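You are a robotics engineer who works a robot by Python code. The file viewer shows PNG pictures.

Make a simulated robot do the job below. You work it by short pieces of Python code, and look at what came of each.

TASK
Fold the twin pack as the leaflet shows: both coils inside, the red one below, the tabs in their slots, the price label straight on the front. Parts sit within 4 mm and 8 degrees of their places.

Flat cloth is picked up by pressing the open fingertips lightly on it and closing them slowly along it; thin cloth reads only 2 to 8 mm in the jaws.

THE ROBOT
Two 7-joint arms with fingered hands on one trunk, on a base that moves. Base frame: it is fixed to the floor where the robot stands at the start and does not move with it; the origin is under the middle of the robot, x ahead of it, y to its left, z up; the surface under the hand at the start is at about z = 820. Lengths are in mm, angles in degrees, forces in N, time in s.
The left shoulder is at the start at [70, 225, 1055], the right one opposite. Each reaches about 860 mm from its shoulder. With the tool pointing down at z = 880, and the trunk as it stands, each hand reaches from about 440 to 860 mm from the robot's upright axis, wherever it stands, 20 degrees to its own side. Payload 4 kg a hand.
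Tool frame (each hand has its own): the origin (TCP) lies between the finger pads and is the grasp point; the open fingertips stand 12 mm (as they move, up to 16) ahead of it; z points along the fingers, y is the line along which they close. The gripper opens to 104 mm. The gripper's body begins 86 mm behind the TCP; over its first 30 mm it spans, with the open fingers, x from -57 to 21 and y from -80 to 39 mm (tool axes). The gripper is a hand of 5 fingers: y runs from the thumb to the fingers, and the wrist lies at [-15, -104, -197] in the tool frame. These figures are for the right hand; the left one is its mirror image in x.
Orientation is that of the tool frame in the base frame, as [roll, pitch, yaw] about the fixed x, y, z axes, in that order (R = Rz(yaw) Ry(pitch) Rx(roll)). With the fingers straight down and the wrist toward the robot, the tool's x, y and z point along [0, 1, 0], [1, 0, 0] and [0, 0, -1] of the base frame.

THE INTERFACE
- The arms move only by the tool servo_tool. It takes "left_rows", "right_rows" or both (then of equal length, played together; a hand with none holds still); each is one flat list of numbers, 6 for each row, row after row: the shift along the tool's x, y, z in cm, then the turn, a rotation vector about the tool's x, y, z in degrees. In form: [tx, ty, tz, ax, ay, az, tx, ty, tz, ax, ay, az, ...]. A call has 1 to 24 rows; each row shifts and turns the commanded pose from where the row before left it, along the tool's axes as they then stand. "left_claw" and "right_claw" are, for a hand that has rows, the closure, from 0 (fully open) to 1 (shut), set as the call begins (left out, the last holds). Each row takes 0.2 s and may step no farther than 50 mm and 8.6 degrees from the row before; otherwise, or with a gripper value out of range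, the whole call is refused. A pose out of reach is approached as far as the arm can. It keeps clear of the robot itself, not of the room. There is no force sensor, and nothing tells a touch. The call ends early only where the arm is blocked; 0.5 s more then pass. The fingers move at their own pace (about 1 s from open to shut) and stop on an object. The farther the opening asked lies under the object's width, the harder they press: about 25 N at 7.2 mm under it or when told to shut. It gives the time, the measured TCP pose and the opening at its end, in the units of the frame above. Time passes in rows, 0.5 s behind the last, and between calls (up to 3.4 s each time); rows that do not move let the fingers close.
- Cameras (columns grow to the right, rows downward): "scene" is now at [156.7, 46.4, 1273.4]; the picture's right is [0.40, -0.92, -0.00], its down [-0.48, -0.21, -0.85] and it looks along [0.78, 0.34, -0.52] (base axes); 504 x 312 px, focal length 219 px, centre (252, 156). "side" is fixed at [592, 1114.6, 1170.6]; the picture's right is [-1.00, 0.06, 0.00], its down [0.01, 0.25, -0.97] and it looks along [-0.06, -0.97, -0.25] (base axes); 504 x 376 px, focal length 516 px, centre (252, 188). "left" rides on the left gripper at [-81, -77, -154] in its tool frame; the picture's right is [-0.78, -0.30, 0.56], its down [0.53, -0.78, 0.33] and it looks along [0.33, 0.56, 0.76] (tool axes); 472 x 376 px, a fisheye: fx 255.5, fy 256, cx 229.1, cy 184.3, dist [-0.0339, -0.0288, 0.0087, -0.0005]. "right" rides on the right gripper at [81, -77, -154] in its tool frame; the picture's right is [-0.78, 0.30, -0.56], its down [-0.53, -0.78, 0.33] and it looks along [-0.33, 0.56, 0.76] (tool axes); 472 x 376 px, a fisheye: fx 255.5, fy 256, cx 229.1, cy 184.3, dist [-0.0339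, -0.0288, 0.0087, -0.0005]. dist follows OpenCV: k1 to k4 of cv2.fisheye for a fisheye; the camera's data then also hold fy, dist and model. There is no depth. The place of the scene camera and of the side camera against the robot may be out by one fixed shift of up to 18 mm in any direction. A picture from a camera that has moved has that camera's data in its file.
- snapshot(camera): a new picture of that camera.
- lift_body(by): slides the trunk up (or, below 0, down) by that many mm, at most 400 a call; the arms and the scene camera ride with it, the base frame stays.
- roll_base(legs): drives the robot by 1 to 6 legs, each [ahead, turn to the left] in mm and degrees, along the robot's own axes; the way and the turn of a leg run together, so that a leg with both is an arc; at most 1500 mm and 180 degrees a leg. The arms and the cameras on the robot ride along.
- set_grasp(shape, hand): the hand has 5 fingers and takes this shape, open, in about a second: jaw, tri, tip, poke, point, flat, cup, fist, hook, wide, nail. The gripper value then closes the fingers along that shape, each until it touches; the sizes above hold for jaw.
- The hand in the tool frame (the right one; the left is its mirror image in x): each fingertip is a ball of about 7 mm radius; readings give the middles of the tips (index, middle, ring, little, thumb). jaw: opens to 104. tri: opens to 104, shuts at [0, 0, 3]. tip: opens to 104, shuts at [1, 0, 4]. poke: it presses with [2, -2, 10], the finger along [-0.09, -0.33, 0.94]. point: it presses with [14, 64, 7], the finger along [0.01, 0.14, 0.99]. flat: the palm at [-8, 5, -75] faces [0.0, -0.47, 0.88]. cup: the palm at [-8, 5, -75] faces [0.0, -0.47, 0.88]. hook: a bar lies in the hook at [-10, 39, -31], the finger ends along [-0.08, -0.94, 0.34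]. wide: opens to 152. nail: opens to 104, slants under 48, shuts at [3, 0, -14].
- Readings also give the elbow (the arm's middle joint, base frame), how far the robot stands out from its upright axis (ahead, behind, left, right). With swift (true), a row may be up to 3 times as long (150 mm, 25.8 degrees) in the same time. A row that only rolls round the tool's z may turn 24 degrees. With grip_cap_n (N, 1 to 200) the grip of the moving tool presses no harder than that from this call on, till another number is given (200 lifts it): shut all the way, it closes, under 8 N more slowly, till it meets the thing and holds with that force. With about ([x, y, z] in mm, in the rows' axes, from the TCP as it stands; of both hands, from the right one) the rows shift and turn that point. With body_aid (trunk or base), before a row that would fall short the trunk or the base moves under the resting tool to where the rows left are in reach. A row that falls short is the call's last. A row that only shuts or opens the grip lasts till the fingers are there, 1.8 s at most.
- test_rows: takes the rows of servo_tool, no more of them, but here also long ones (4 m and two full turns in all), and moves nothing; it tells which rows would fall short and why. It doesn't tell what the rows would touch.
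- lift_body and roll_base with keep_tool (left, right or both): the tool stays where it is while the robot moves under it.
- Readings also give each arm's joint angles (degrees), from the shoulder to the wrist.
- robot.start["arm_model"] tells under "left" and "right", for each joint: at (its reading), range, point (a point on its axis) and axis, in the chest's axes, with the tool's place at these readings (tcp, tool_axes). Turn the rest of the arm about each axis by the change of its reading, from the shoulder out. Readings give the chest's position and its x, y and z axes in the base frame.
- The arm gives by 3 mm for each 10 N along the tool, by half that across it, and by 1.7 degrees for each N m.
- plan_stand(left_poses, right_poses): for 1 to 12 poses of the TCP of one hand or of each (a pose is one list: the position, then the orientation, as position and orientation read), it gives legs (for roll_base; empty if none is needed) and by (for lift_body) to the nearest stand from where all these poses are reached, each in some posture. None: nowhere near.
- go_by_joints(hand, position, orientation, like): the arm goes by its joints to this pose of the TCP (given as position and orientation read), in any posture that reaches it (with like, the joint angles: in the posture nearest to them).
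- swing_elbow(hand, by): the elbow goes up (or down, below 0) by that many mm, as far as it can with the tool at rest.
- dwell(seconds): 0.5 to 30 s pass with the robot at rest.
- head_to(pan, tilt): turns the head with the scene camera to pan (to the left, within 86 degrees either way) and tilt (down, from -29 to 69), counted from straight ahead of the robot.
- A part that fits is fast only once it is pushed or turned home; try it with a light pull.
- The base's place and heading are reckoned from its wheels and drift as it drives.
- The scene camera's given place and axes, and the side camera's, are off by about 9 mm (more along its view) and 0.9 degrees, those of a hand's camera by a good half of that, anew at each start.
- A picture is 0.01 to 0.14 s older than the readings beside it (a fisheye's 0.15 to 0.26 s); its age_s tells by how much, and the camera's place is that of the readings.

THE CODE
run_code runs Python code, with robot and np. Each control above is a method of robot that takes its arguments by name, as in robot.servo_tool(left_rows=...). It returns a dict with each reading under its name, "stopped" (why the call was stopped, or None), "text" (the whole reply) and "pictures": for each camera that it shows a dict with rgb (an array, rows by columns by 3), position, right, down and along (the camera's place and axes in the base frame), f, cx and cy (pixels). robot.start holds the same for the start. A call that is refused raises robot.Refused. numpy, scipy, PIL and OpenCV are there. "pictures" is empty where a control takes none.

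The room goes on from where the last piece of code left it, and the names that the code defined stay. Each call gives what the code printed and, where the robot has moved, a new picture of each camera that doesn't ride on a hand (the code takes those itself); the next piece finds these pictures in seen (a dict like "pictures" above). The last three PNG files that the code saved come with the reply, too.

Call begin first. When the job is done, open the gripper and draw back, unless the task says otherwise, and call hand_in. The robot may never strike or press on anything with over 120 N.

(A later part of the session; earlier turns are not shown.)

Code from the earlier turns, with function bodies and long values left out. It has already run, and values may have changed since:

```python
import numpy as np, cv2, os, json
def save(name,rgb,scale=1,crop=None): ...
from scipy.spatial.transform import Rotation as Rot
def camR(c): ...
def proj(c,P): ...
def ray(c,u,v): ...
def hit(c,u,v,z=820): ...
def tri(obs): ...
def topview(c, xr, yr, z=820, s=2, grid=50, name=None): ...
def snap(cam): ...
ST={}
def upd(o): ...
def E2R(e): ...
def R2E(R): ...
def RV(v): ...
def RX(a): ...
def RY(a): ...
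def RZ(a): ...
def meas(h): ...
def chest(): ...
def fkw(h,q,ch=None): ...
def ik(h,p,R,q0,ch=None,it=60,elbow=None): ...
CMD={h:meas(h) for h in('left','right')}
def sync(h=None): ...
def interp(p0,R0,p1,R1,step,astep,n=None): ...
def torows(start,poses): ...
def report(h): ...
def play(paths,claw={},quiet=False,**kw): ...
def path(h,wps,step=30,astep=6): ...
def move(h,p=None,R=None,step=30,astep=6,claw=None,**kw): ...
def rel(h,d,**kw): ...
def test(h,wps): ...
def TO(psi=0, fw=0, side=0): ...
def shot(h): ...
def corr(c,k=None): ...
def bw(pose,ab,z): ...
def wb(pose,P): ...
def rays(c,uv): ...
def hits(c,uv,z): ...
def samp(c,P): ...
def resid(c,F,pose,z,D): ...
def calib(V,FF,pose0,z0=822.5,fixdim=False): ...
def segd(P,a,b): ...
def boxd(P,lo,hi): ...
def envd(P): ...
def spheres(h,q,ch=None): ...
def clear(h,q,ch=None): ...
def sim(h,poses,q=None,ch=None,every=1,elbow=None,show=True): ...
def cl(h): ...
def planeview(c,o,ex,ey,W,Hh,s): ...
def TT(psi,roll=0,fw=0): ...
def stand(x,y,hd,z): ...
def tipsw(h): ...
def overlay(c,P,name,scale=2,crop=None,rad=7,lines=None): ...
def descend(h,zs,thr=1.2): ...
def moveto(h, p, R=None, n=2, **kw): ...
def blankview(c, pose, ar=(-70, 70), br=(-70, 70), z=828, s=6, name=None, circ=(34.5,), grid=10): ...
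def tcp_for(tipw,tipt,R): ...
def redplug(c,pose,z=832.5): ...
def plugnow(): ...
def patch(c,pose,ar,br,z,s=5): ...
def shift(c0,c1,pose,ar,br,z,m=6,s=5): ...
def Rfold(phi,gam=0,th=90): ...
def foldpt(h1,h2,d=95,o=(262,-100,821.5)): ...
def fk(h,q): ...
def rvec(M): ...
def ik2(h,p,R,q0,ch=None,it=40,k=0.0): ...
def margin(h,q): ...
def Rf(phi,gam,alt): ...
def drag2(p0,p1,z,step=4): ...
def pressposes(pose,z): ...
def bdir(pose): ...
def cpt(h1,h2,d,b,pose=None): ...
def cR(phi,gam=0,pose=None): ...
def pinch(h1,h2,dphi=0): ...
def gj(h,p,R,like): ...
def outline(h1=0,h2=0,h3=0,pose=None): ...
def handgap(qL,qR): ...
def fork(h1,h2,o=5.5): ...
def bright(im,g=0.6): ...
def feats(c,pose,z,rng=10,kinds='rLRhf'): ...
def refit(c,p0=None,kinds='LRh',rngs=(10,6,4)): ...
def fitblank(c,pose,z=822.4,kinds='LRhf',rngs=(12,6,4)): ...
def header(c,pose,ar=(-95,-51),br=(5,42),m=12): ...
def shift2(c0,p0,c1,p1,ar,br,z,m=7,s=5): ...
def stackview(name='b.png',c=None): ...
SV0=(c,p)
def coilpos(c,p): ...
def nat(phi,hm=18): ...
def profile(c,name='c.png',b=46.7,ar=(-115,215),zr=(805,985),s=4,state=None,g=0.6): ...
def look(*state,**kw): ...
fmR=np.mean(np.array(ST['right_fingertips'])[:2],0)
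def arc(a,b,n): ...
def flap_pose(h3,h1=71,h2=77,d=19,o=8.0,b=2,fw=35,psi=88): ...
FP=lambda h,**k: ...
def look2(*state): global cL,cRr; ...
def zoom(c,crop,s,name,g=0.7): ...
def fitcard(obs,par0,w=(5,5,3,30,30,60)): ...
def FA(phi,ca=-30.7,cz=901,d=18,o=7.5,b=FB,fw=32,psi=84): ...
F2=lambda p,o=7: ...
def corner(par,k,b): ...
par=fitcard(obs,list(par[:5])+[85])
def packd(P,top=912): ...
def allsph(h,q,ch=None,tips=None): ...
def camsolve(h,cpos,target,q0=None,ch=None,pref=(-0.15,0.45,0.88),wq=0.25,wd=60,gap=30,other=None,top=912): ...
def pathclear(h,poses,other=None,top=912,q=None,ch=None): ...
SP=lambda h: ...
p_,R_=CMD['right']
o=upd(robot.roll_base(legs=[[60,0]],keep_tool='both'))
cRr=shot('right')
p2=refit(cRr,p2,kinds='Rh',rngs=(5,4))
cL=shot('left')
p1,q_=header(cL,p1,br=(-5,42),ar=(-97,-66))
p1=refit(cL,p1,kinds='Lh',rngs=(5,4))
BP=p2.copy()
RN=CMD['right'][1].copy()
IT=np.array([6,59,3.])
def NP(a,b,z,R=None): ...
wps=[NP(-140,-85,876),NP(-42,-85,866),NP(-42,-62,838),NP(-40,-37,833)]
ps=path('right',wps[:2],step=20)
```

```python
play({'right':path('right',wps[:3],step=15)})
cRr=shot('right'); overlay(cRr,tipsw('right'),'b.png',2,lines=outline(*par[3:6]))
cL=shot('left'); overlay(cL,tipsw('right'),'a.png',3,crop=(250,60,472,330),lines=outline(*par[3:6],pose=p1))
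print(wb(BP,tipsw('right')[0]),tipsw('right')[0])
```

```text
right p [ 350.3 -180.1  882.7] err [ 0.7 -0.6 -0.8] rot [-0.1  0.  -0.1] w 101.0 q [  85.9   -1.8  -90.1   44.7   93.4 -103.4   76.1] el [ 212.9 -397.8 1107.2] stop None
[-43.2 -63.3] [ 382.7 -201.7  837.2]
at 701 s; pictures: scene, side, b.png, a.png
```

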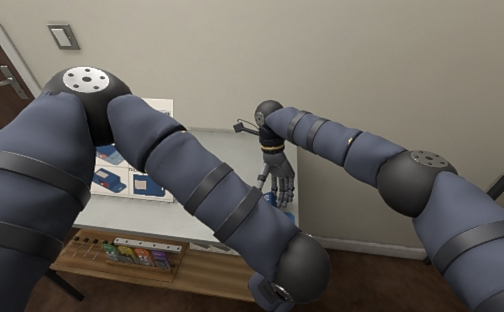

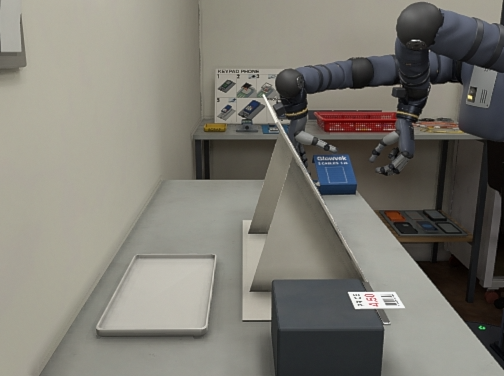

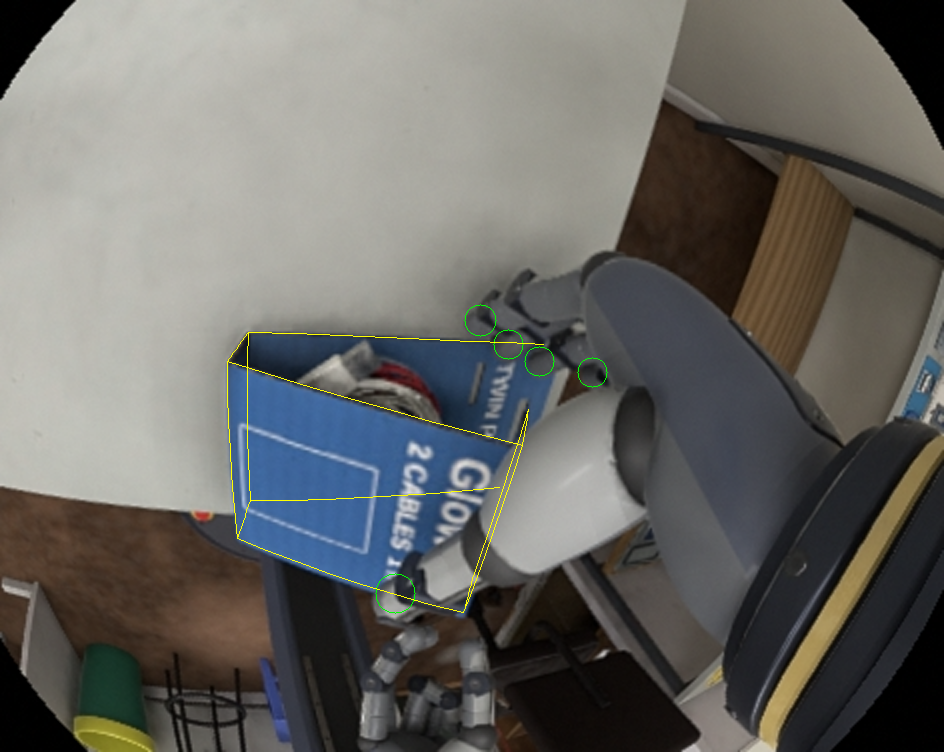

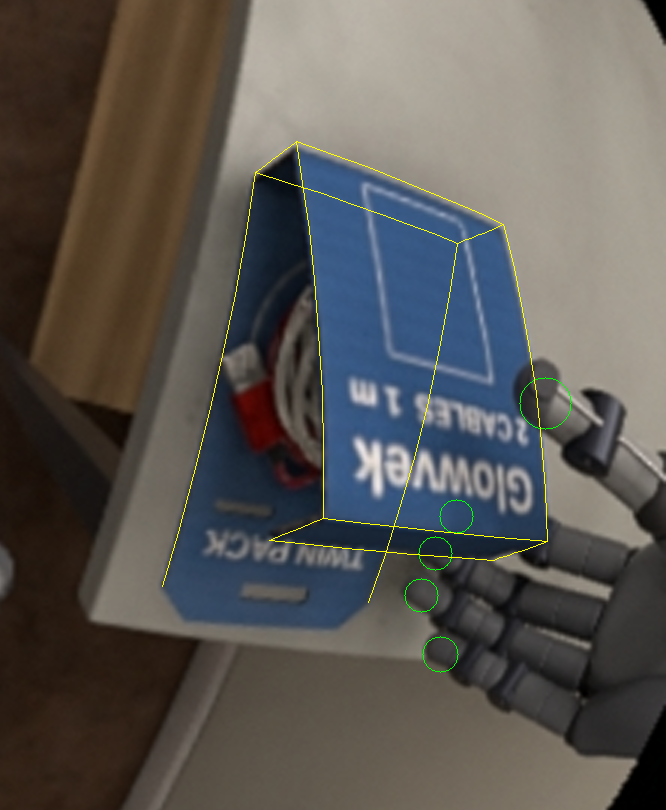

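```python
def track(c0,p0,c1):
    c=dict(c0); c['rgb']=c1['rgb']; out={}
    for k,ar,br,z in (('card',(-100,-50),(10,50),822.4),('plug',(-38,2),(32,54),830),('loop',(-48,-36),(4,24),829),('white',(-25,15),(22,37),841)):
        d,q_=shift2(c0,p0,c,p0,ar,br,z,m=7,s=5); out[k]=(d.round(1).tolist(),q_)
    return out
cL0=shot('left'); 
play({'right':path('right',[NP(-42,-48,835),NP(-40,-37,832.5)],step=5)})
dirn=np.array([0.74,0.67])
for s_ in (0,3,5,6.5,8,9.5,11):
    ab=np.array([-40,-37])+dirn*s_
    play({'right':[NP(*ab,832.5)]},quiet=True)
    cL=shot('left'); t=track(cL0,p1,cL); print(s_,wb(BP,tipsw('right')[0]).round(1),tipsw('right')[0][2].round(1),t)
    mv=np.array(t['plug'][0]); 
    if np.linalg.norm(mv)>0.9 or np.linalg.norm(t['card'][0])>0.9: break
cRr=shot('right'); zoom(cRr,(140,130,290,240),6,'b.png')
```

```text
right p [ 324.8 -178.6  877.9] err [ 0.3 -0.  -0.1] rot [-0.1 -0.   0. ] w 101.0 q [  84.7    2.2  -89.3   55.4   93.6 -102.9   82.9] el [ 211.3 -422.3 1101.7] stop None
0 [-40.9 -38. ] 832.5 {'card': ([-0.0, 0.0], 0.99), 'plug': ([-0.0, -0.2], 0.98), 'loop': ([-0.0, 0.0], 0.95), 'white': ([-0.0, 0.0], 1.0)}
3 [-38.5 -35.6] 832.3 {'card': ([-0.0, 0.0], 0.99), 'plug': ([-0.0, 0.0], 0.98), 'loop': ([-0.2, 0.0], 0.95), 'white': ([-0.0, 0.0], 1.0)}
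5 [-37.4 -34.2] 832.0 {'card': ([-0.0, 0.0], 0.99), 'plug': ([-0.0, 0.0], 1.0), 'loop': ([-0.0, 0.0], 0.95), 'white': ([-0.0, 0.0], 1.0)}
6.5 [-35.8 -34.2] 832.4 {'card': ([-0.0, 0.0], 0.99), 'plug': ([-0.0, 0.0], 1.0), 'loop': ([-0.0, 0.0], 0.93), 'white': ([-0.2, 0.0], 0.96)}
8 [-37.  -31.5] 832.3 {'card': ([-0.0, 0.0], 0.99), 'plug': ([-0.0, 0.0], 1.0), 'loop': ([-0.0, 0.0], 0.93), 'white': ([-0.2, 0.0], 0.96)}
9.5 [-32.9 -31.7] 832.4 {'card': ([-0.0, 0.0], 0.99), 'plug': ([0.2, -0.2], 0.97), 'loop': ([-0.0, 0.0], 0.93), 'white': ([-0.0, 0.0], 0.96)}
11 [-33.  -30.5] 832.3 {'card': ([0.2, 0.0], 0.99), 'plug': ([0.8, 0.4], 0.98), 'loop': ([0.8, 0.8], 0.88), 'white': ([1.0, 0.8], 0.96)}
at 711 s; pictures: scene, side, b.png
```

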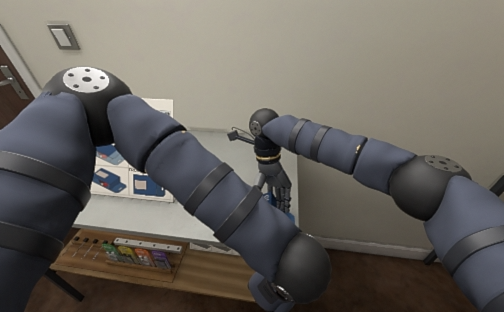

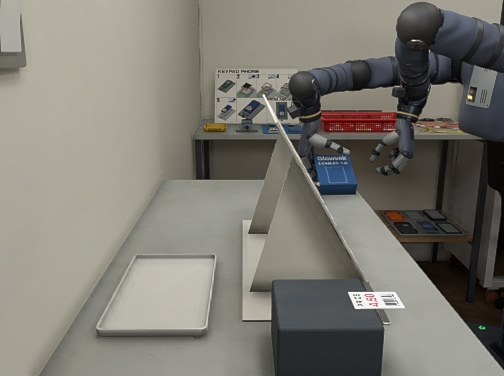

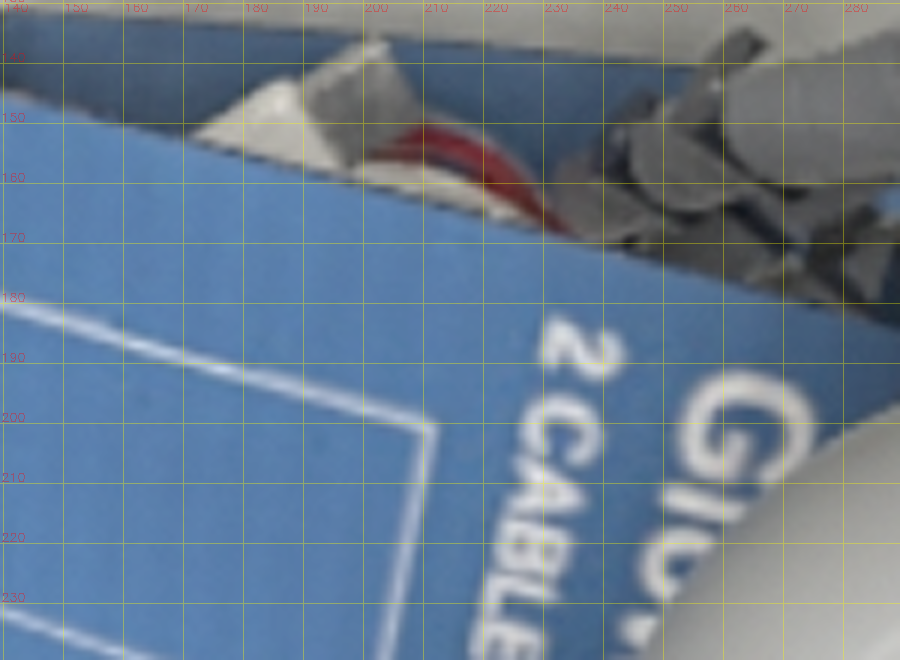

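```python
for s_ in (11.9,12.6,13.3,14.0):
    ab=np.array([-40,-37])+dirn*s_
    play({'right':[NP(*ab,832.5)]},quiet=True)
    cL=shot('left'); t=track(cL0,p1,cL); print(s_,t)
    mv=(np.array(t['plug'][0])+np.array(t['loop'][0]))/2-np.array(t['card'][0])
    if mv@dirn>2.5: break
play({'right':path('right',[NP(-40,-37,833),NP(-42,-50,836),NP(-42,-64,840)],step=6)})
cL=shot('left'); print(track(cL0,p1,cL))
```

```text
11.9 {'card': ([0.2, 0.0], 0.99), 'plug': ([1.8, 1.0], 0.95), 'loop': ([1.6, 1.8], 0.85), 'white': ([1.8, 1.4], 0.93)}
12.6 {'card': ([0.2, 0.0], 0.99), 'plug': ([1.8, 1.0], 0.95), 'loop': ([1.4, 1.6], 0.84), 'white': ([1.8, 1.4], 0.93)}
13.3 {'card': ([0.2, 0.0], 0.99), 'plug': ([2.6, 1.6], 0.94), 'loop': ([2.2, 2.6], 0.8), 'white': ([2.8, 2.2], 0.92)}
right p [ 351.1 -180.   885.5] err [-0.5 -0.6 -0. ] rot [-0.   0.1 -0.1] w 101.0 q [  85.5   -2.3  -88.9   43.6   92.2 -104.1   75.5] el [ 211.7 -393.7 1107.4] stop None
{'card': ([0.4, 0.2], 0.99), 'plug': ([3.0, 2.2], 0.91), 'loop': ([2.6, 2.6], 0.88), 'white': ([3.0, 2.4], 0.92)}
at 716 s; pictures: scene, side
```

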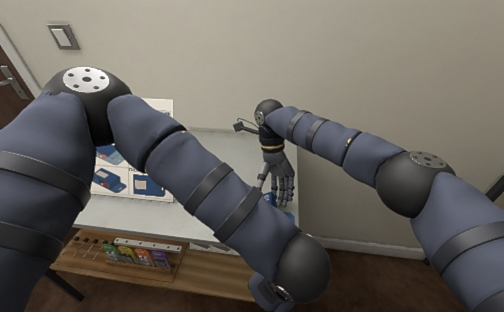

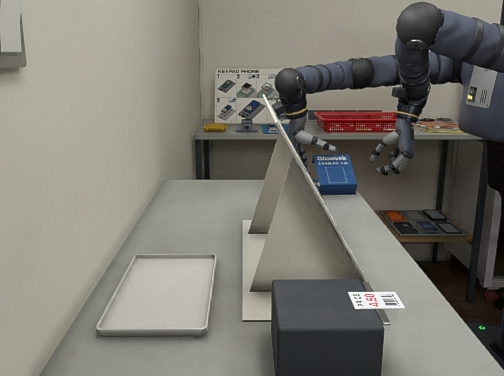

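```python
play({'right':path('right',[NP(-42,-85,866),NP(-125,-70,876)],step=20)})
o=upd(robot.roll_base(legs=[[-50,0]],keep_tool='both')); print(o['stopped']); sync(); report('left'); report('right'); print(ST['chest position'])
cRr=shot('right'); p2,q_=header(cRr,p2,br=(-42,5),ar=(-97,-66)); p2=refit(cRr,p2,kinds='Rh',rngs=(5,4)); FV2=(cRr,p2)
cL=shot('left'); p1,q_=header(cL,p1,br=(-5,42),ar=(-97,-66)); p1=refit(cL,p1,kinds='Lh',rngs=(5,4)); NV3=(cL,p1)
def twoview():
    save('a.png',np.vstack([blankview(corr(c),p,ar=(-65,65),br=br,z=829.5,s=8,circ=(36.3,)) for c,p,br in ((*FV2,(-60,0)),(*NV3,(0,60)))]))
    save('b.png',np.vstack([blankview(corr(c),p,ar=(-65,65),br=br,z=841,s=8,circ=(36.3,)) for c,p,br in ((*FV2,(-60,0)),(*NV3,(0,60)))]))
twoview()
BP=p1.copy()
ea,eb,ez=bdir(BP)
def RL(yaw,pitch,phi=150):
    R=cR(phi); 
    R=Rot.from_rotvec(np.radians(pitch)*ea).as_matrix()@R   # fingers down
    return RZ(-yaw)@R
ITL=np.array([-7.5,56.5,4])
for yaw,pitch in ((25,15),(25,25),(15,20)):
    R=RL(yaw,pitch); tp=tcp_for(bw(BP,[27.5,37.7],841),ITL,R); print(R[:,2].round(2),tp.round())
    ps=path('left',[(tp-R[:,2]*70+[0,0,10],R),(tp,R)]); pathclear('left',ps,other=SP('right'))
    print([np.r_[wb(BP,tp+R@np.array(t)),(tp+R@np.array(t))[2]].round().tolist() for t in ([8.8,58.9,3.2],[25,-7,-55],[25,15,-35],[0,-60,2],[-7,63,-18],[-7,62,-46])])
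```

```text
right p [ 360.4 -261.8  921.5] err [-0.7  0.3 -0. ] rot [ 0.  -0.1 -0.1] w 101.0 q [  89.6   10.9  -88.9   55.    94.8 -107.1   73.9] el [ 219.5 -469.2 1128.9] stop None
None
left p [ 190.  -217.8  872.4] err [0. 0. 0.] rot [0. 0. 0.] w 22.7 q [ 106.4    7.3 -114.4  117.3   81.1  -73.7 -112.3] el [ 138.6   42.8 1215.3] stop None
right p [ 363.2 -261.   920.3] err [0. 0. 0.] rot [0. 0. 0.] w 101.0 q [  90.1   -3.4  -90.4   22.9   90.7 -107.5   55.2] el [ 161.4 -390.6 1128.6] stop None
[-240.7, -218.4, 1128.8]
blank [ 319.1 -159.7   92.4] 0.09 [0, 24, 21, 0]
blank [ 315.8 -158.3   92.4] 0.08 [1, 0, 21, 0]
[ 0.9 -0.4 -0.3] [ 294. -116.  893.]
left q [  94.   49. -112.  121.   52.  -33.  -95.] ikerr 0.0 {'pack': -10, 'other': 100, 'leaf': 191, 'wall': 460, 'table': 36, 'disp': 441}
[[13.0, 43.0, 847.0], [47.0, 71.0, 925.0], [31.0, 63.0, 902.0], [64.0, -7.0, 943.0], [34.0, 60.0, 841.0], [46.0, 84.0, 850.0]]
[ 0.8 -0.3 -0.4] [ 303. -119.  890.]
left q [  97.   45. -111.  115.   74.  -39. -108.] ikerr 0.0 {'pack': -10, 'other': 97, 'leaf': 185, 'wall': 450, 'table': 40, 'disp': 446}
[[13.0, 43.0, 847.0], [41.0, 57.0, 931.0], [26.0, 53.0, 905.0], [56.0, -23.0, 937.0], [34.0, 59.0, 845.0], [45.0, 82.0, 858.0]]
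[ 0.9 -0.2 -0.3] [ 296. -114.  892.]
left q [  95.   45. -111.  122.   51.  -43.  -81.] ikerr 0.0 {'pack': -10, 'other': 95, 'leaf': 211, 'wall': 459, 'table': 38, 'disp': 442}
[[12.0, 40.0, 847.0], [39.0, 67.0, 928.0], [25.0, 58.0, 903.0], [69.0, -8.0, 940.0], [30.0, 60.0, 843.0], [37.0, 85.0, 854.0]]
at 721 s; pictures: scene, side, a.png, b.png
```

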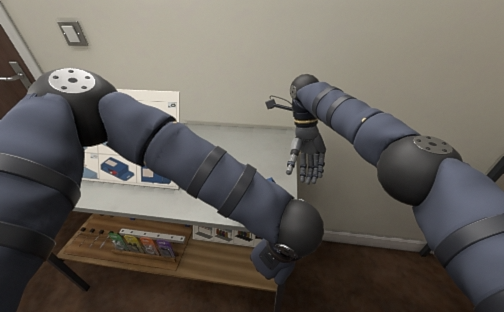

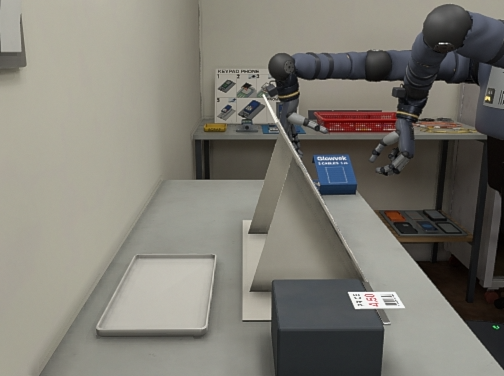

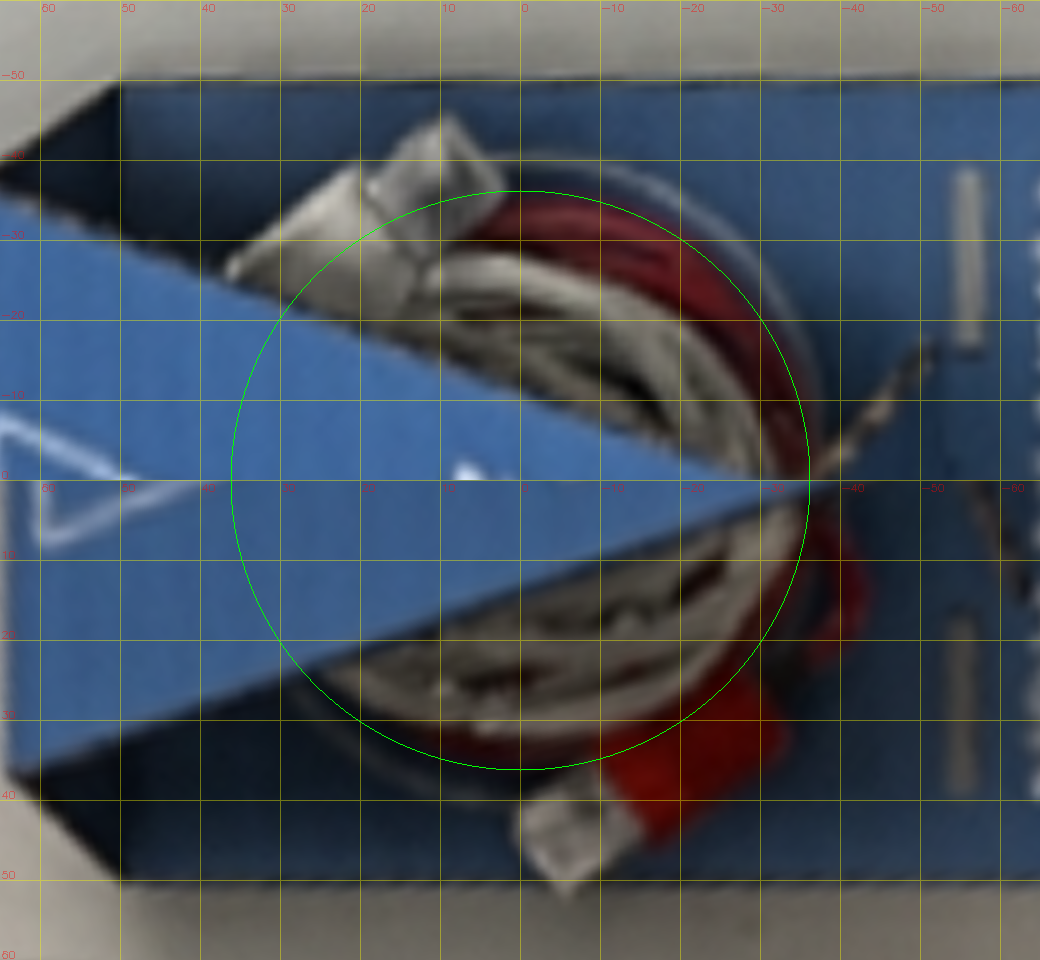

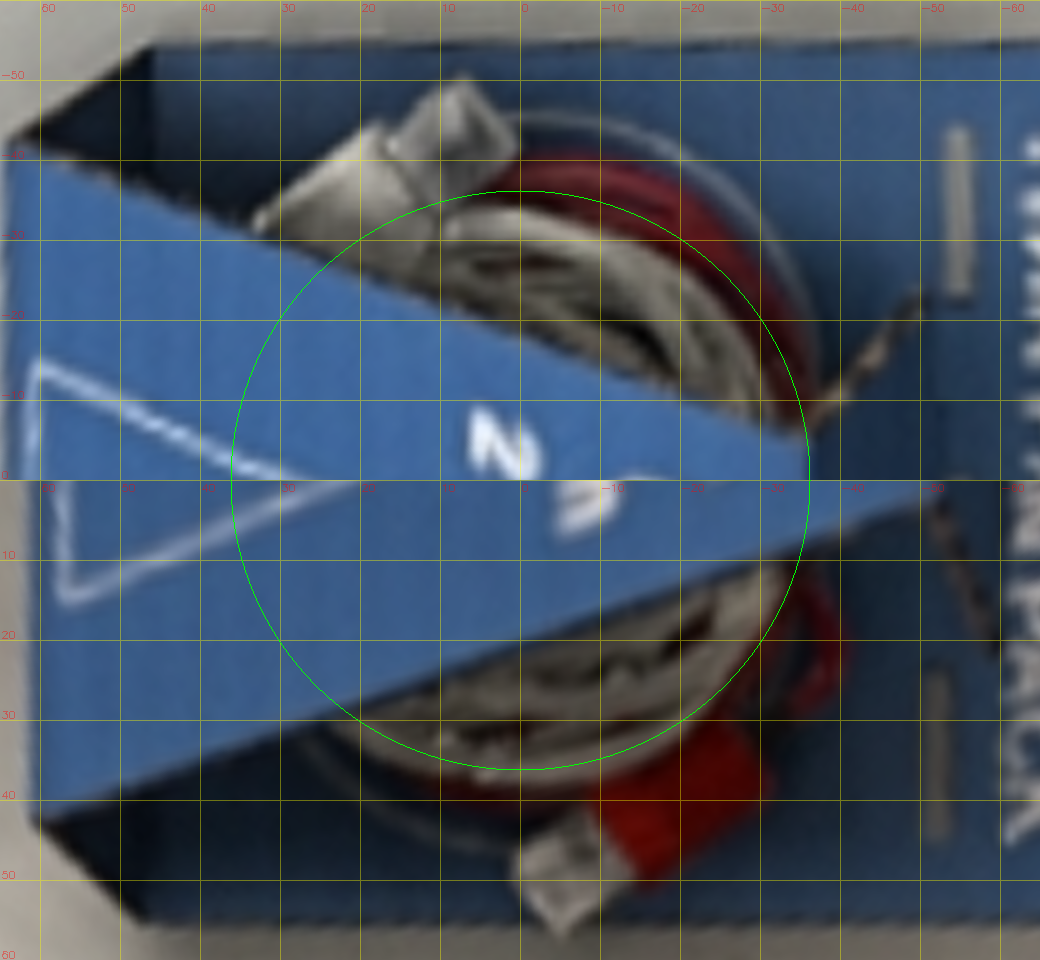

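```python
RW=RL(28,18,140); dW=np.array([-0.62,-0.785]); cW=np.array([2.3,2.2])-43.3*dW
LP=lambda ab,z=841.5:(tcp_for(bw(BP,ab,z),ITL,RW),RW)
print(cW); tp=LP(cW)[0]
print([np.r_[wb(BP,tp+RW@np.array(t)),(tp+RW@np.array(t))[2]].round().tolist() for t in ([8.8,58.9,3.2],[25,-7,-55],[25,15,-35],[0,-60,2],[-7,63,-18],[-7,62,-46])])
p_,R_=CMD['left']; play({'left':path('left',[(p_+[-20,0,20],None)])+[(p_+[-20,0,20],R_)]*3},{'left':0.0}); print(ST['left_fingertips'])
w0=LP(cW-dW*80,865); w1=LP(cW-dW*25,843)
ps=path('left',[w0],step=20); q,m=pathclear('left',ps,other=SP('right')); test('left',[w0,w1,LP(cW)])
```

```text
[29.1 36.2]
[[16.0, 41.0, 850.0], [59.0, 59.0, 926.0], [40.0, 54.0, 904.0], [77.0, -20.0, 932.0], [36.0, 58.0, 844.0], [49.0, 81.0, 853.0]]
left p [ 168.4 -218.9  892. ] err [-1.6 -1.1 -0.4] rot [-0.1 -0.1  0. ] w 95.9 q [ 108.6    7.5 -111.7  121.    83.6  -75.6 -109.9] el [ 137.3   43.7 1228.6] stop None
[[-9.2, 57.4, 3.1], [8.8, 59.2, 4.0], [25.1, -7.0, -54.5], [36.5, -8.5, -61.9], [-0.4, -58.7, 1.8]]
left q [  97.   67. -113.  130.   77.  -29. -116.] ikerr 0.0 {'pack': 32, 'other': 97, 'leaf': 188, 'wall': 500, 'table': 51, 'disp': 455}
every row is in reach
left fingertips at the last pose, as now bent (base frame): [[276.0, -130.0, 841.0], [274.0, -145.0, 851.0], [253.0, -101.0, 927.0], [245.0, -106.0, 936.0], [330.0, -80.0, 932.0]]
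at 723 s; pictures: scene, side
```

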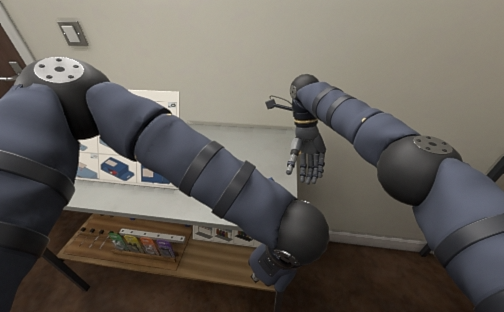

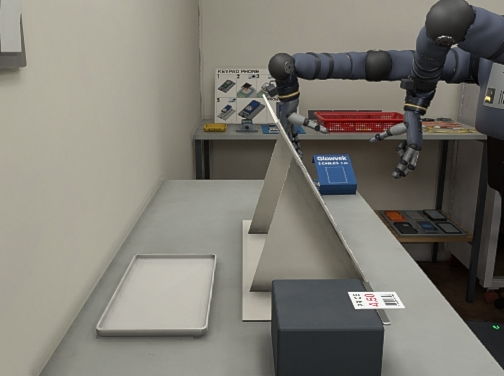

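```python
ITL=np.array([-8.5,57,3.5])
play({'left':ps}); play({'left':path('left',[LP(cW-dW*25,843)],step=12)})
cL=shot('left'); overlay(cL,tipsw('left')[:2],'a.png',4,crop=(130,60,370,260),lines=outline(*par[3:6],pose=p1))
print(wb(BP,tipsw('left')[:2]),tipsw('left')[:2,2]); cl('left')
cR0=shot('right'); save('b.png',cR0['rgb'],2)
```

```text
left p [234.7 -62.  912.5] err [-2.2 -1.   0.5] rot [-0.1  0.   0.4] w 95.6 q [  95.5   67.6 -111.4  130.2   75.4  -29.6 -115.3] el [ -45.1  313.7 1134. ] stop None
left p [281.2 -95.6 891.4] err [-0.7 -1.6  0.6] rot [-0.1  0.   0.3] w 95.6 q [  96.    55.9 -113.6  121.1   73.1  -26.1 -109.6] el [  11.3  278.7 1133.4] stop None
[[42.9 57.6]
 [28.3 60.4]] [842.7 852.3]
left {'leaf': (186, 'cam'), 'wall': (501, 'thumb'), 'table': (50, 'fing'), 'disp': (449, 'upper')}
at 732 s; pictures: scene, side, a.png, b.png
```

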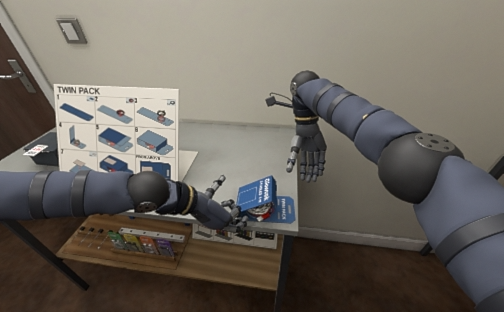

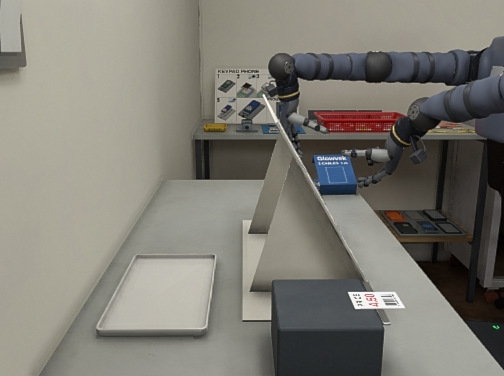

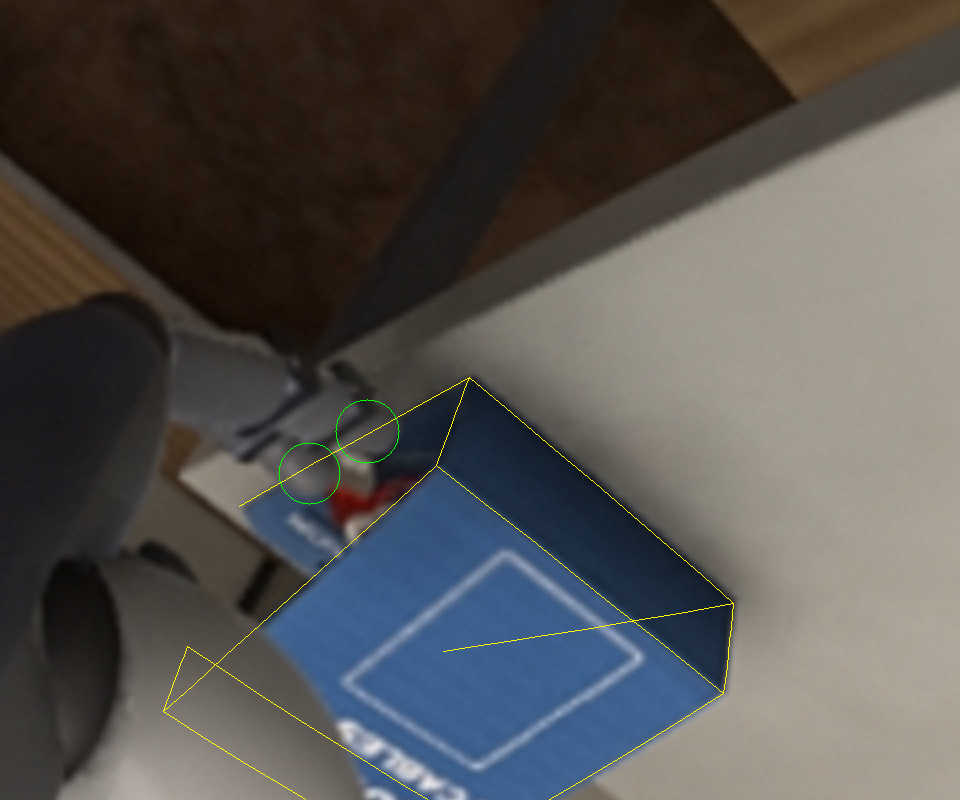

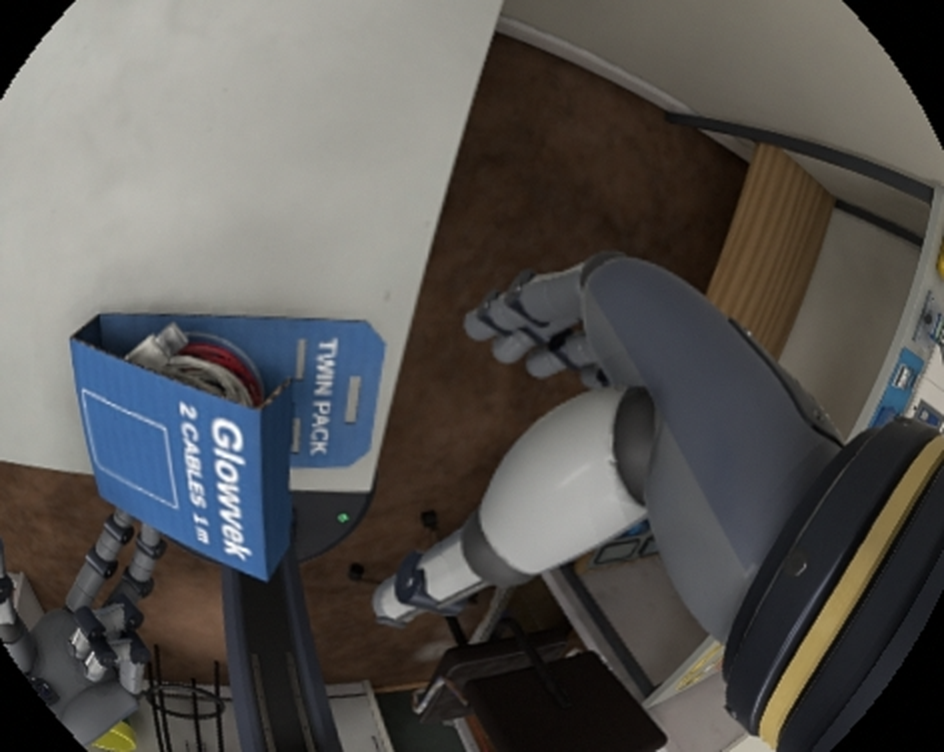

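```python
def trackF(c0,p0,c1):
    c=dict(c0); c['rgb']=c1['rgb']; out={}
    for k,ar,br,z in (('card',(-100,-50),(-50,-10),822.4),('wplug',(2,30),(-52,-38),841),('wrim',(-28,0),(-32,-18),841),('red',(-32,-8),(-39,-29),829.5)):
        d,q_=shift2(c0,p0,c,p0,ar,br,z,m=6,s=5); out[k]=(d.round(1).tolist(),q_)
    return out
play({'left':path('left',[LP(cW-dW*7)],step=4)})
for s_ in (-5,-3,-1.5,0,1,2,3,4,5,6):
    play({'left':[LP(cW+dW*s_)]},quiet=True)
    cRr=shot('right'); t=trackF(cR0,p2,cRr); print(s_,wb(BP,tipsw('left')[0]).round(1),tipsw('left')[0][2].round(1),t)
    if np.linalg.norm(t['wplug'][0])>1.7 or np.linalg.norm(t['card'][0])>0.9: break
```

```text
left p [ 295.2 -105.   890. ] err [-1.3 -0.5  0.7] rot [-0.1  0.1  0.3] w 95.6 q [  95.6   52.9 -113.   118.2   74.1  -25.8 -109.7] el [  24.9  269.8 1133.5] stop None
-5 [32.8 42.4] 841.2 {'card': ([-0.0, 0.0], 1.0), 'wplug': ([-0.0, 0.0], 1.0), 'wrim': ([-0.0, 0.0], 1.0), 'red': ([-0.0, 0.0], 1.0)}
-3 [30.  39.3] 840.8 {'card': ([-0.0, 0.0], 1.0), 'wplug': ([-0.0, 0.0], 1.0), 'wrim': ([-0.0, 0.0], 1.0), 'red': ([-0.0, 0.0], 1.0)}
-1.5 [28.6 39.2] 841.7 {'card': ([-0.0, 0.0], 1.0), 'wplug': ([-0.0, 0.0], 0.99), 'wrim': ([-0.0, 0.0], 1.0), 'red': ([-0.0, 0.0], 1.0)}
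0 [29.5 37.9] 841.3 {'card': ([-0.0, 0.0], 1.0), 'wplug': ([-0.0, 0.0], 0.99), 'wrim': ([-0.0, 0.0], 1.0), 'red': ([-0.0, 0.0], 1.0)}
1 [28.1 37.7] 840.6 {'card': ([-0.0, 0.0], 1.0), 'wplug': ([-0.0, 0.0], 0.99), 'wrim': ([-0.0, 0.0], 1.0), 'red': ([-0.0, 0.0], 1.0)}
2 [27.7 37. ] 841.0 {'card': ([-0.0, 0.0], 1.0), 'wplug': ([-0.0, 0.0], 0.99), 'wrim': ([-0.0, 0.0], 1.0), 'red': ([-0.0, 0.0], 1.0)}
3 [25.9 36.8] 840.9 {'card': ([-0.0, 0.0], 1.0), 'wplug': ([-0.0, 0.0], 1.0), 'wrim': ([-0.0, 0.0], 1.0), 'red': ([-0.0, 0.0], 1.0)}
4 [26.  36.7] 840.6 {'card': ([-0.0, 0.0], 1.0), 'wplug': ([-0.0, 0.0], 1.0), 'wrim': ([-0.0, 0.0], 1.0), 'red': ([-0.0, 0.0], 1.0)}
5 [25.6 34.1] 841.3 {'card': ([-0.0, 0.0], 1.0), 'wplug': ([-0.0, -0.4], 0.95), 'wrim': ([-0.4, -0.4], 0.97), 'red': ([-0.2, 0.0], 1.0)}
6 [25.8 31.9] 841.3 {'card': ([-0.0, -0.2], 0.99), 'wplug': ([-0.2, -1.8], 0.98), 'wrim': ([-0.2, -2.0], 0.95), 'red': ([-0.2, -0.2], 0.99)}
at 757 s; pictures: scene, side
```

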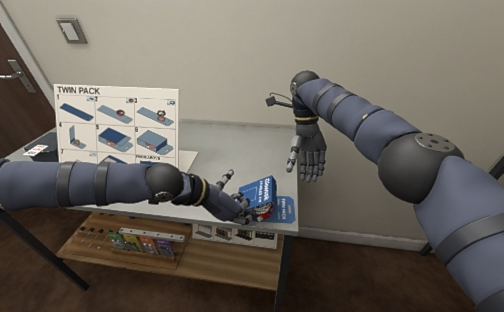

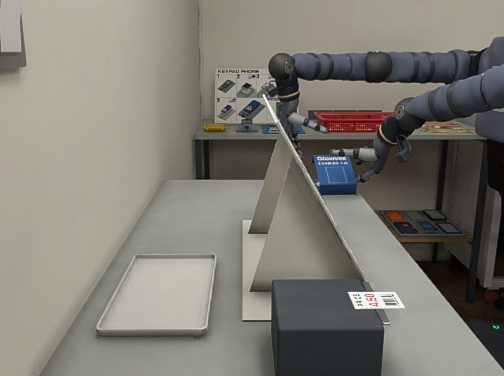

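```python
b0=cW+dW*6
for da in (-1.0,-2.0,-3.0):
    play({'left':[LP(b0+[da,0.2*abs(da)])]},quiet=True)
    cRr=shot('right'); t=trackF(cR0,p2,cRr); print(da,wb(BP,tipsw('left')[0]).round(1),tipsw('left')[0][2].round(1),t)
    if t['wrim'][0][0]<-1.2 or t['wplug'][0][1]<-2.9 or np.linalg.norm(t['card'][0])>0.9: break
play({'left':path('left',[LP(cW-dW*7),LP(cW-dW*25,843)],step=5)})
play({'left':path('left',[LP(cW-dW*80,865)],step=15)})
cRr=shot('right'); print(trackF(cR0,p2,cRr))
A=camsolve('left',bw(BP,[10,135],1020),bw(BP,[-8,40],830),gap=42,other=SP('right'),q0=[106,7,-114,117,81,-74,-112],pref=(0,0.45,0.9))
ps=path('left',[(np.array([190,-150,905.]),None),(A[0],A[1])],step=20); q,m=pathclear('left',ps,other=SP('right'))
```

```text
-1.0 [24.1 34.4] 840.9 {'card': ([-0.0, -0.2], 0.99), 'wplug': ([-0.2, -2.2], 0.95), 'wrim': ([-0.6, -2.2], 0.94), 'red': ([-0.2, -0.2], 0.99)}
-2.0 [22.4 33.4] 841.1 {'card': ([-0.0, -0.2], 0.99), 'wplug': ([-0.2, -2.2], 0.94), 'wrim': ([-0.4, -2.4], 0.95), 'red': ([-0.0, -0.4], 0.99)}
-3.0 [21.1 35.4] 840.5 {'card': ([-0.0, -0.2], 0.99), 'wplug': ([-0.2, -2.2], 0.94), 'wrim': ([-0.4, -2.4], 0.95), 'red': ([-0.0, -0.4], 0.99)}
left p [281.7 -92.9 891.9] err [-0.2  1.1  1.1] rot [-0.1  0.1  0.3] w 95.6 q [  95.6   56.2 -113.   121.1   73.4  -26.4 -110.2] el [   9.7  280.3 1132.7] stop None
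left p [236.2 -60.7 912.7] err [-1.2  1.  -0.1] rot [-0.1  0.1  0.3] w 95.6 q [  97.3   66.9 -113.6  130.1   74.8  -28.7 -114.4] el [ -45.3  312.3 1139.7] stop None
{'card': ([-0.0, -0.2], 0.99), 'wplug': ([-0.2, -2.2], 0.95), 'wrim': ([-0.4, -2.4], 0.95), 'red': ([-0.0, -0.4], 0.98)}
left q [ 103.    7. -118.  116.   72.  -70. -112.] cam [ 181. -154. 1020.] dir [-0.   0.4  0.9] tcp [ 204. -224.  845.] viol 0.0 turn 65
left q [ 102.    8. -118.  116.   72.  -70. -112.] ikerr 0.0 {'pack': 25, 'other': 94, 'leaf': 204, 'wall': 508, 'table': 54, 'disp': 436}
at 770 s; pictures: scene, side
```

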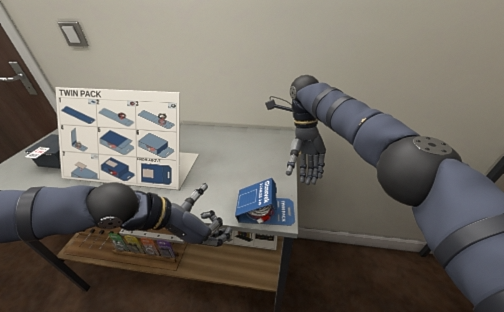

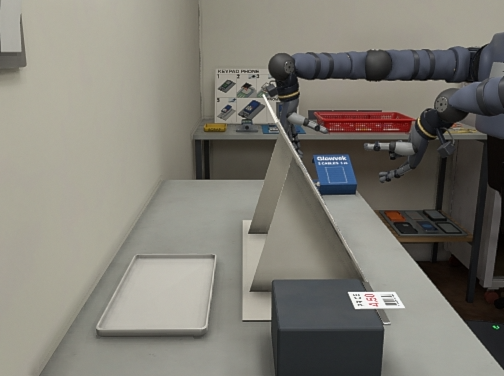

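```python
play({'left':ps},{'left':0.8})
cRr=shot('right'); p2,q_=header(cRr,p2,br=(-42,5),ar=(-97,-66)); p2=refit(cRr,p2,kinds='Rh',rngs=(5,4)); FV2=(cRr,p2)
cL=shot('left'); p1,q_=header(cL,p1,br=(-5,42),ar=(-97,-66)); p1=refit(cL,p1,kinds='Lh',rngs=(5,4)); NV3=(cL,p1)
twoview()
```

```text
left p [ 202.1 -224.8  845.1] err [-1.6 -0.9  0.3] rot [-0.1 -0.4  0. ] w 19.4 q [ 102.8    7.6 -117.1  116.6   72.3  -70.6 -111.8] el [ 142.1   46.5 1188.2] stop None
blank [ 318.9 -159.7   92.5] 0.1 [0, 26, 21, 0]
blank [ 316.2 -157.5   92.5] 0.05 [0, 0, 21, 0]
at 776 s; pictures: scene, side, a.png, b.png
```

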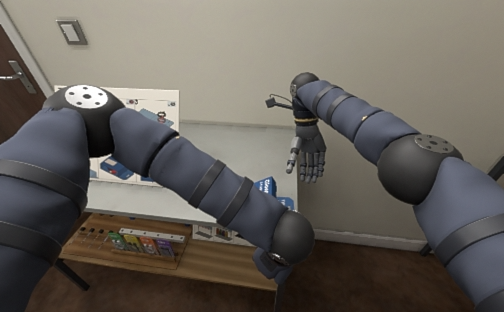

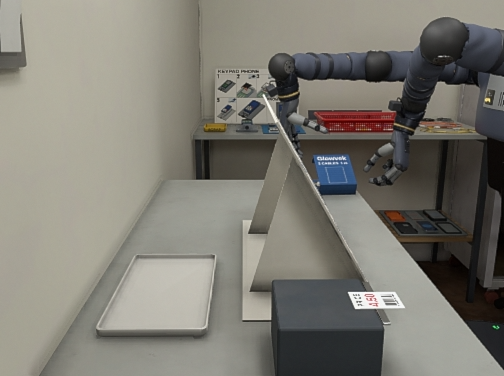

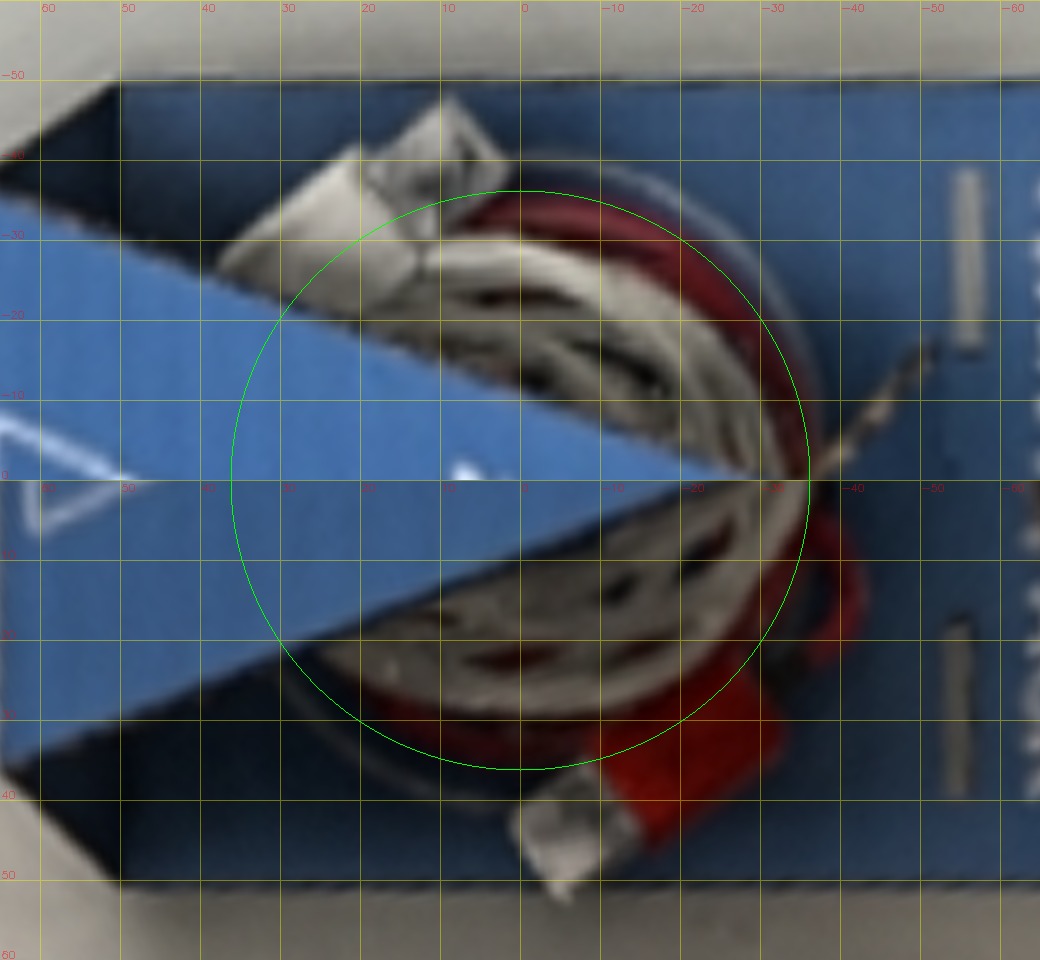

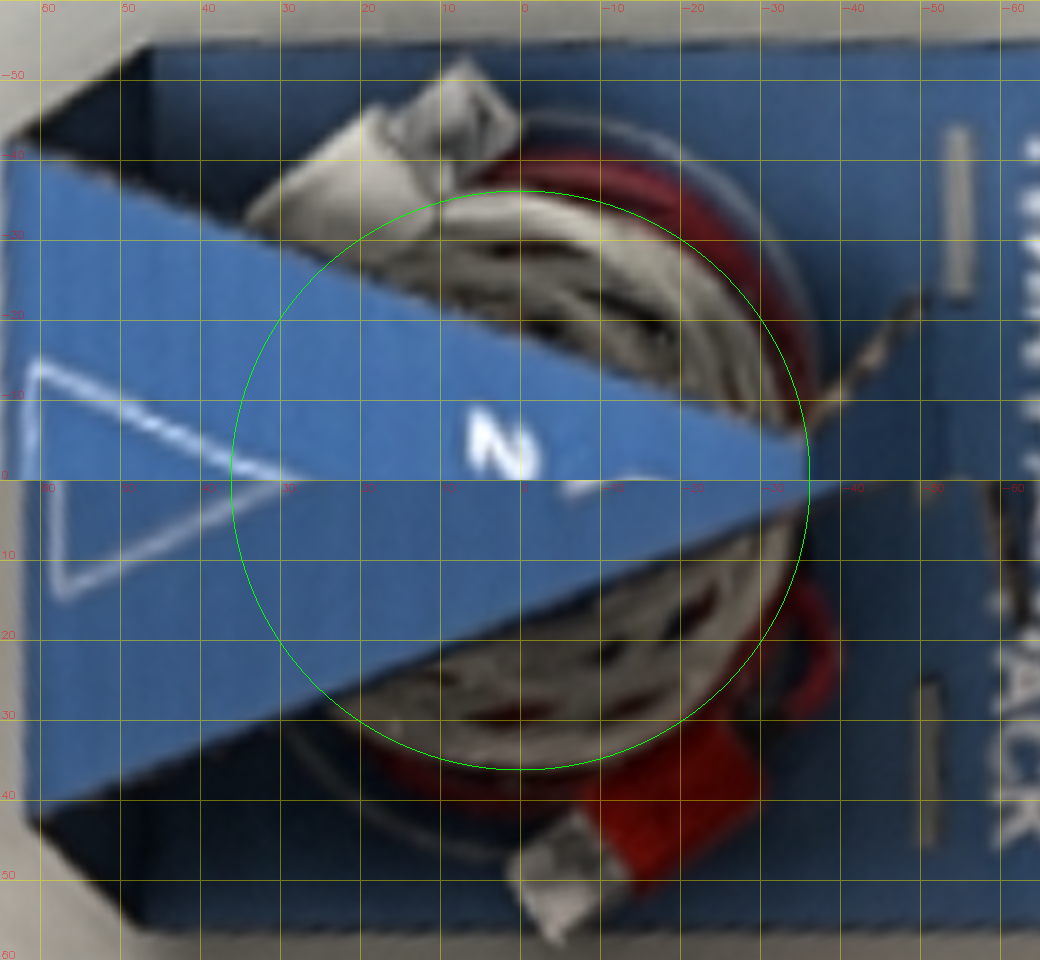

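```python
BP=p2.copy(); PL=p1.copy()
H10,H20=74.7,75.2
def CP(dl,o=8.0,d=98,da=0,dz=0,fw=12,psi=84,b=0):
    ea,eb,ez=bdir(BP); h1,h2=H10+dl,H20+dl; f=np.radians(h1+h2); n=ea*np.sin(f)-ez*np.cos(f)
    R=TO(psi,fw); return tcp_for(cpt(h1,h2,d,b)+n*o+ea*da+ez*dz,fmR,R),R
w_up=(np.array([330,-330,960.]),TO(84,12))
psR=path('right',[(CMD['right'][0]+[0,-50,25],None),w_up,(CP(0,o=30)[0],w_up[1])],step=20)
qR,m=pathclear('right',psR,other=SP('left'))
qR2=sim('right',[CP(d) for d in (0,5,10,15)],q=qR)
oth=allsph('right',qR2)
for cp,q0 in ((([-57,200],890),None),(([-57,200],890),[93,28,-122,113,7,-50,-38]),(([-57,180],910),None)):
    A=camsolve('left',bw(PL,*cp),bw(PL,[-57,24],828),gap=35,other=oth,q0=q0,pref=(0,0.45,0.9),wd=40)
```

```text
right q [ 71.  35. -69.  89. 102. -58. -37.] ikerr 0.0 {'pack': 2, 'other': 89, 'leaf': 256, 'wall': 266, 'table': 57, 'disp': 694}
right q [ 63.9  38.  -69.   87.5 102.8 -55.4 -46.6] ikerr 0.0 elbow [  90.1 -620.3 1011.1] {'leaf': (285, 'fing'), 'wall': (401, 'palm'), 'table': (61, 'thumb'), 'disp': (715, 'fing')}
left q [  82.  -15. -139.   97.   36.  -94. -101.] cam [ 119. -223.  892.] dir [-0.1  0.4  0.9] tcp [ 237. -247.  744.] viol 0.0 turn 41
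left q [  83.    1. -112.  107.   24.  -63.  -43.] cam [ 119. -220.  892.] dir [-0.2  0.   1. ] tcp [ 241. -356.  840.] viol 0.3 turn 68
left q [  88.  -14. -139.  101.   43.  -87. -108.] cam [ 139. -222.  911.] dir [-0.1  0.4  0.9] tcp [ 234. -239.  747.] viol 0.0 turn 39
at 776 s; pictures: none, as the robot has not moved
```

```python
A=camsolve('left',bw(PL,[-35,190],900),bw(PL,[-57,24],828),gap=35,other=oth,q0=[93,28,-122,113,7,-50,-38],pref=(-0.2,0.2,0.95),wd=30)
psL=path('left',[(CMD['left'][0]+[-20,-30,20],None),(A[0]+[-25,0,10],A[1]),(A[0],A[1])],step=20)
qL,m=pathclear('left',psL,other=oth); print(handgap(qL,qR2)); test('left',[(CMD['left'][0]+[-20,-30,20],CMD['left'][1]),(A[0]+[-25,0,10],A[1]),(A[0],A[1])])
test('right',[(CMD['right'][0]+[0,-50,25],CMD['right'][1]),w_up,CP(0,o=30),CP(15)])
```

```text
left q [  86.    6. -111.  110.   30.  -54.  -44.] cam [ 126. -198.  899.] dir [-0.2 -0.   1. ] tcp [ 233. -343.  840.] viol 0.3 turn 68
left q [  79.    8. -105.  110.   29.  -58.  -52.] ikerr 0.0 {'pack': 55, 'other': 49, 'leaf': 258, 'wall': 515, 'table': 46, 'disp': 502}
(50, 'palm', 'cam')
every row is in reach
left fingertips at the last pose, as now bent (base frame): [[230.0, -346.0, 821.0], [229.0, -362.0, 831.0], [183.0, -346.0, 877.0], [177.0, -354.0, 887.0], [242.0, -335.0, 853.0]]
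every row is in reach
right fingertips at the last pose, as now bent (base frame): [[314.0, -203.0, 861.0], [331.0, -205.0, 859.0], [347.0, -206.0, 863.0], [362.0, -216.0, 881.0], [308.0, -319.0, 836.0]]
at 776 s; pictures: scene, side
```

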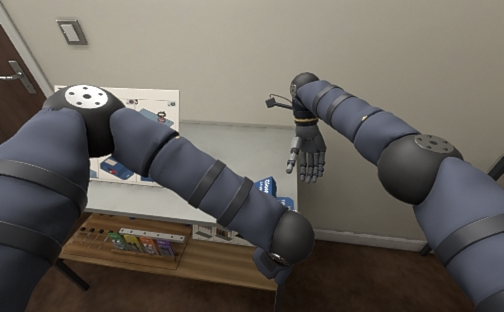

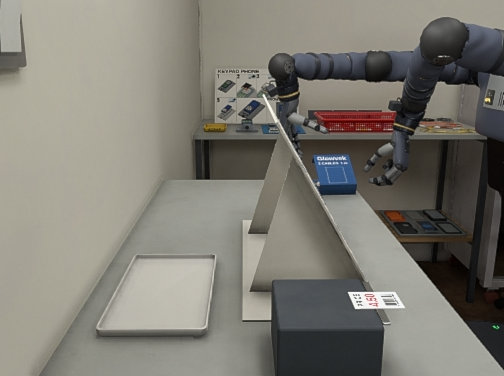

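```python
CPo=CP
CP=lambda dl,**k: CPo(dl,**{**dict(psi=88,b=4),**k})
psR=path('right',[(CMD['right'][0]+[0,-50,25],None),w_up,CP(0,o=35)],step=20)
play({'right':psR}); play({'left':psL}); play({'right':path('right',[CP(0,o=14)],step=8)})
cL=shot('left'); cRr=shot('right')
overlay(cL,tipsw('right'),'a.png',2,lines=outline(*par[3:6],pose=PL)); overlay(cRr,tipsw('right'),'b.png',2,lines=outline(*par[3:6]))
print(corr(cL)['position'])
```

```text
right p [ 312.1 -223.2  920.5] err [-0.8  0.9  0.5] rot [ 0.1  0.3 -0.1] w 101.0 q [ 70.2  32.6 -66.6  86.8 103.5 -62.1 -41.7] el [ 116.4 -592.6 1039.3] stop None
left p [ 233.  -344.1  839.9] err [-0.4 -0.7 -0.4] rot [ 0.  -0.1 -0. ] w 19.4 q [  77.3    8.1 -104.4  109.4   28.4  -58.7  -53.1] el [ 138.    47.9 1053.2] stop None
right p [ 312.5 -233.6  902.6] err [-0.8  1.   0.8] rot [ 0.2  0.3 -0.1] w 101.0 q [ 68.6  34.1 -67.5  86.6 104.2 -60.8 -44.5] el [ 108.1 -602.2 1031.4] stop None
[ 121.8 -199.6  902. ]
at 789 s; pictures: scene, side, a.png, b.png
```

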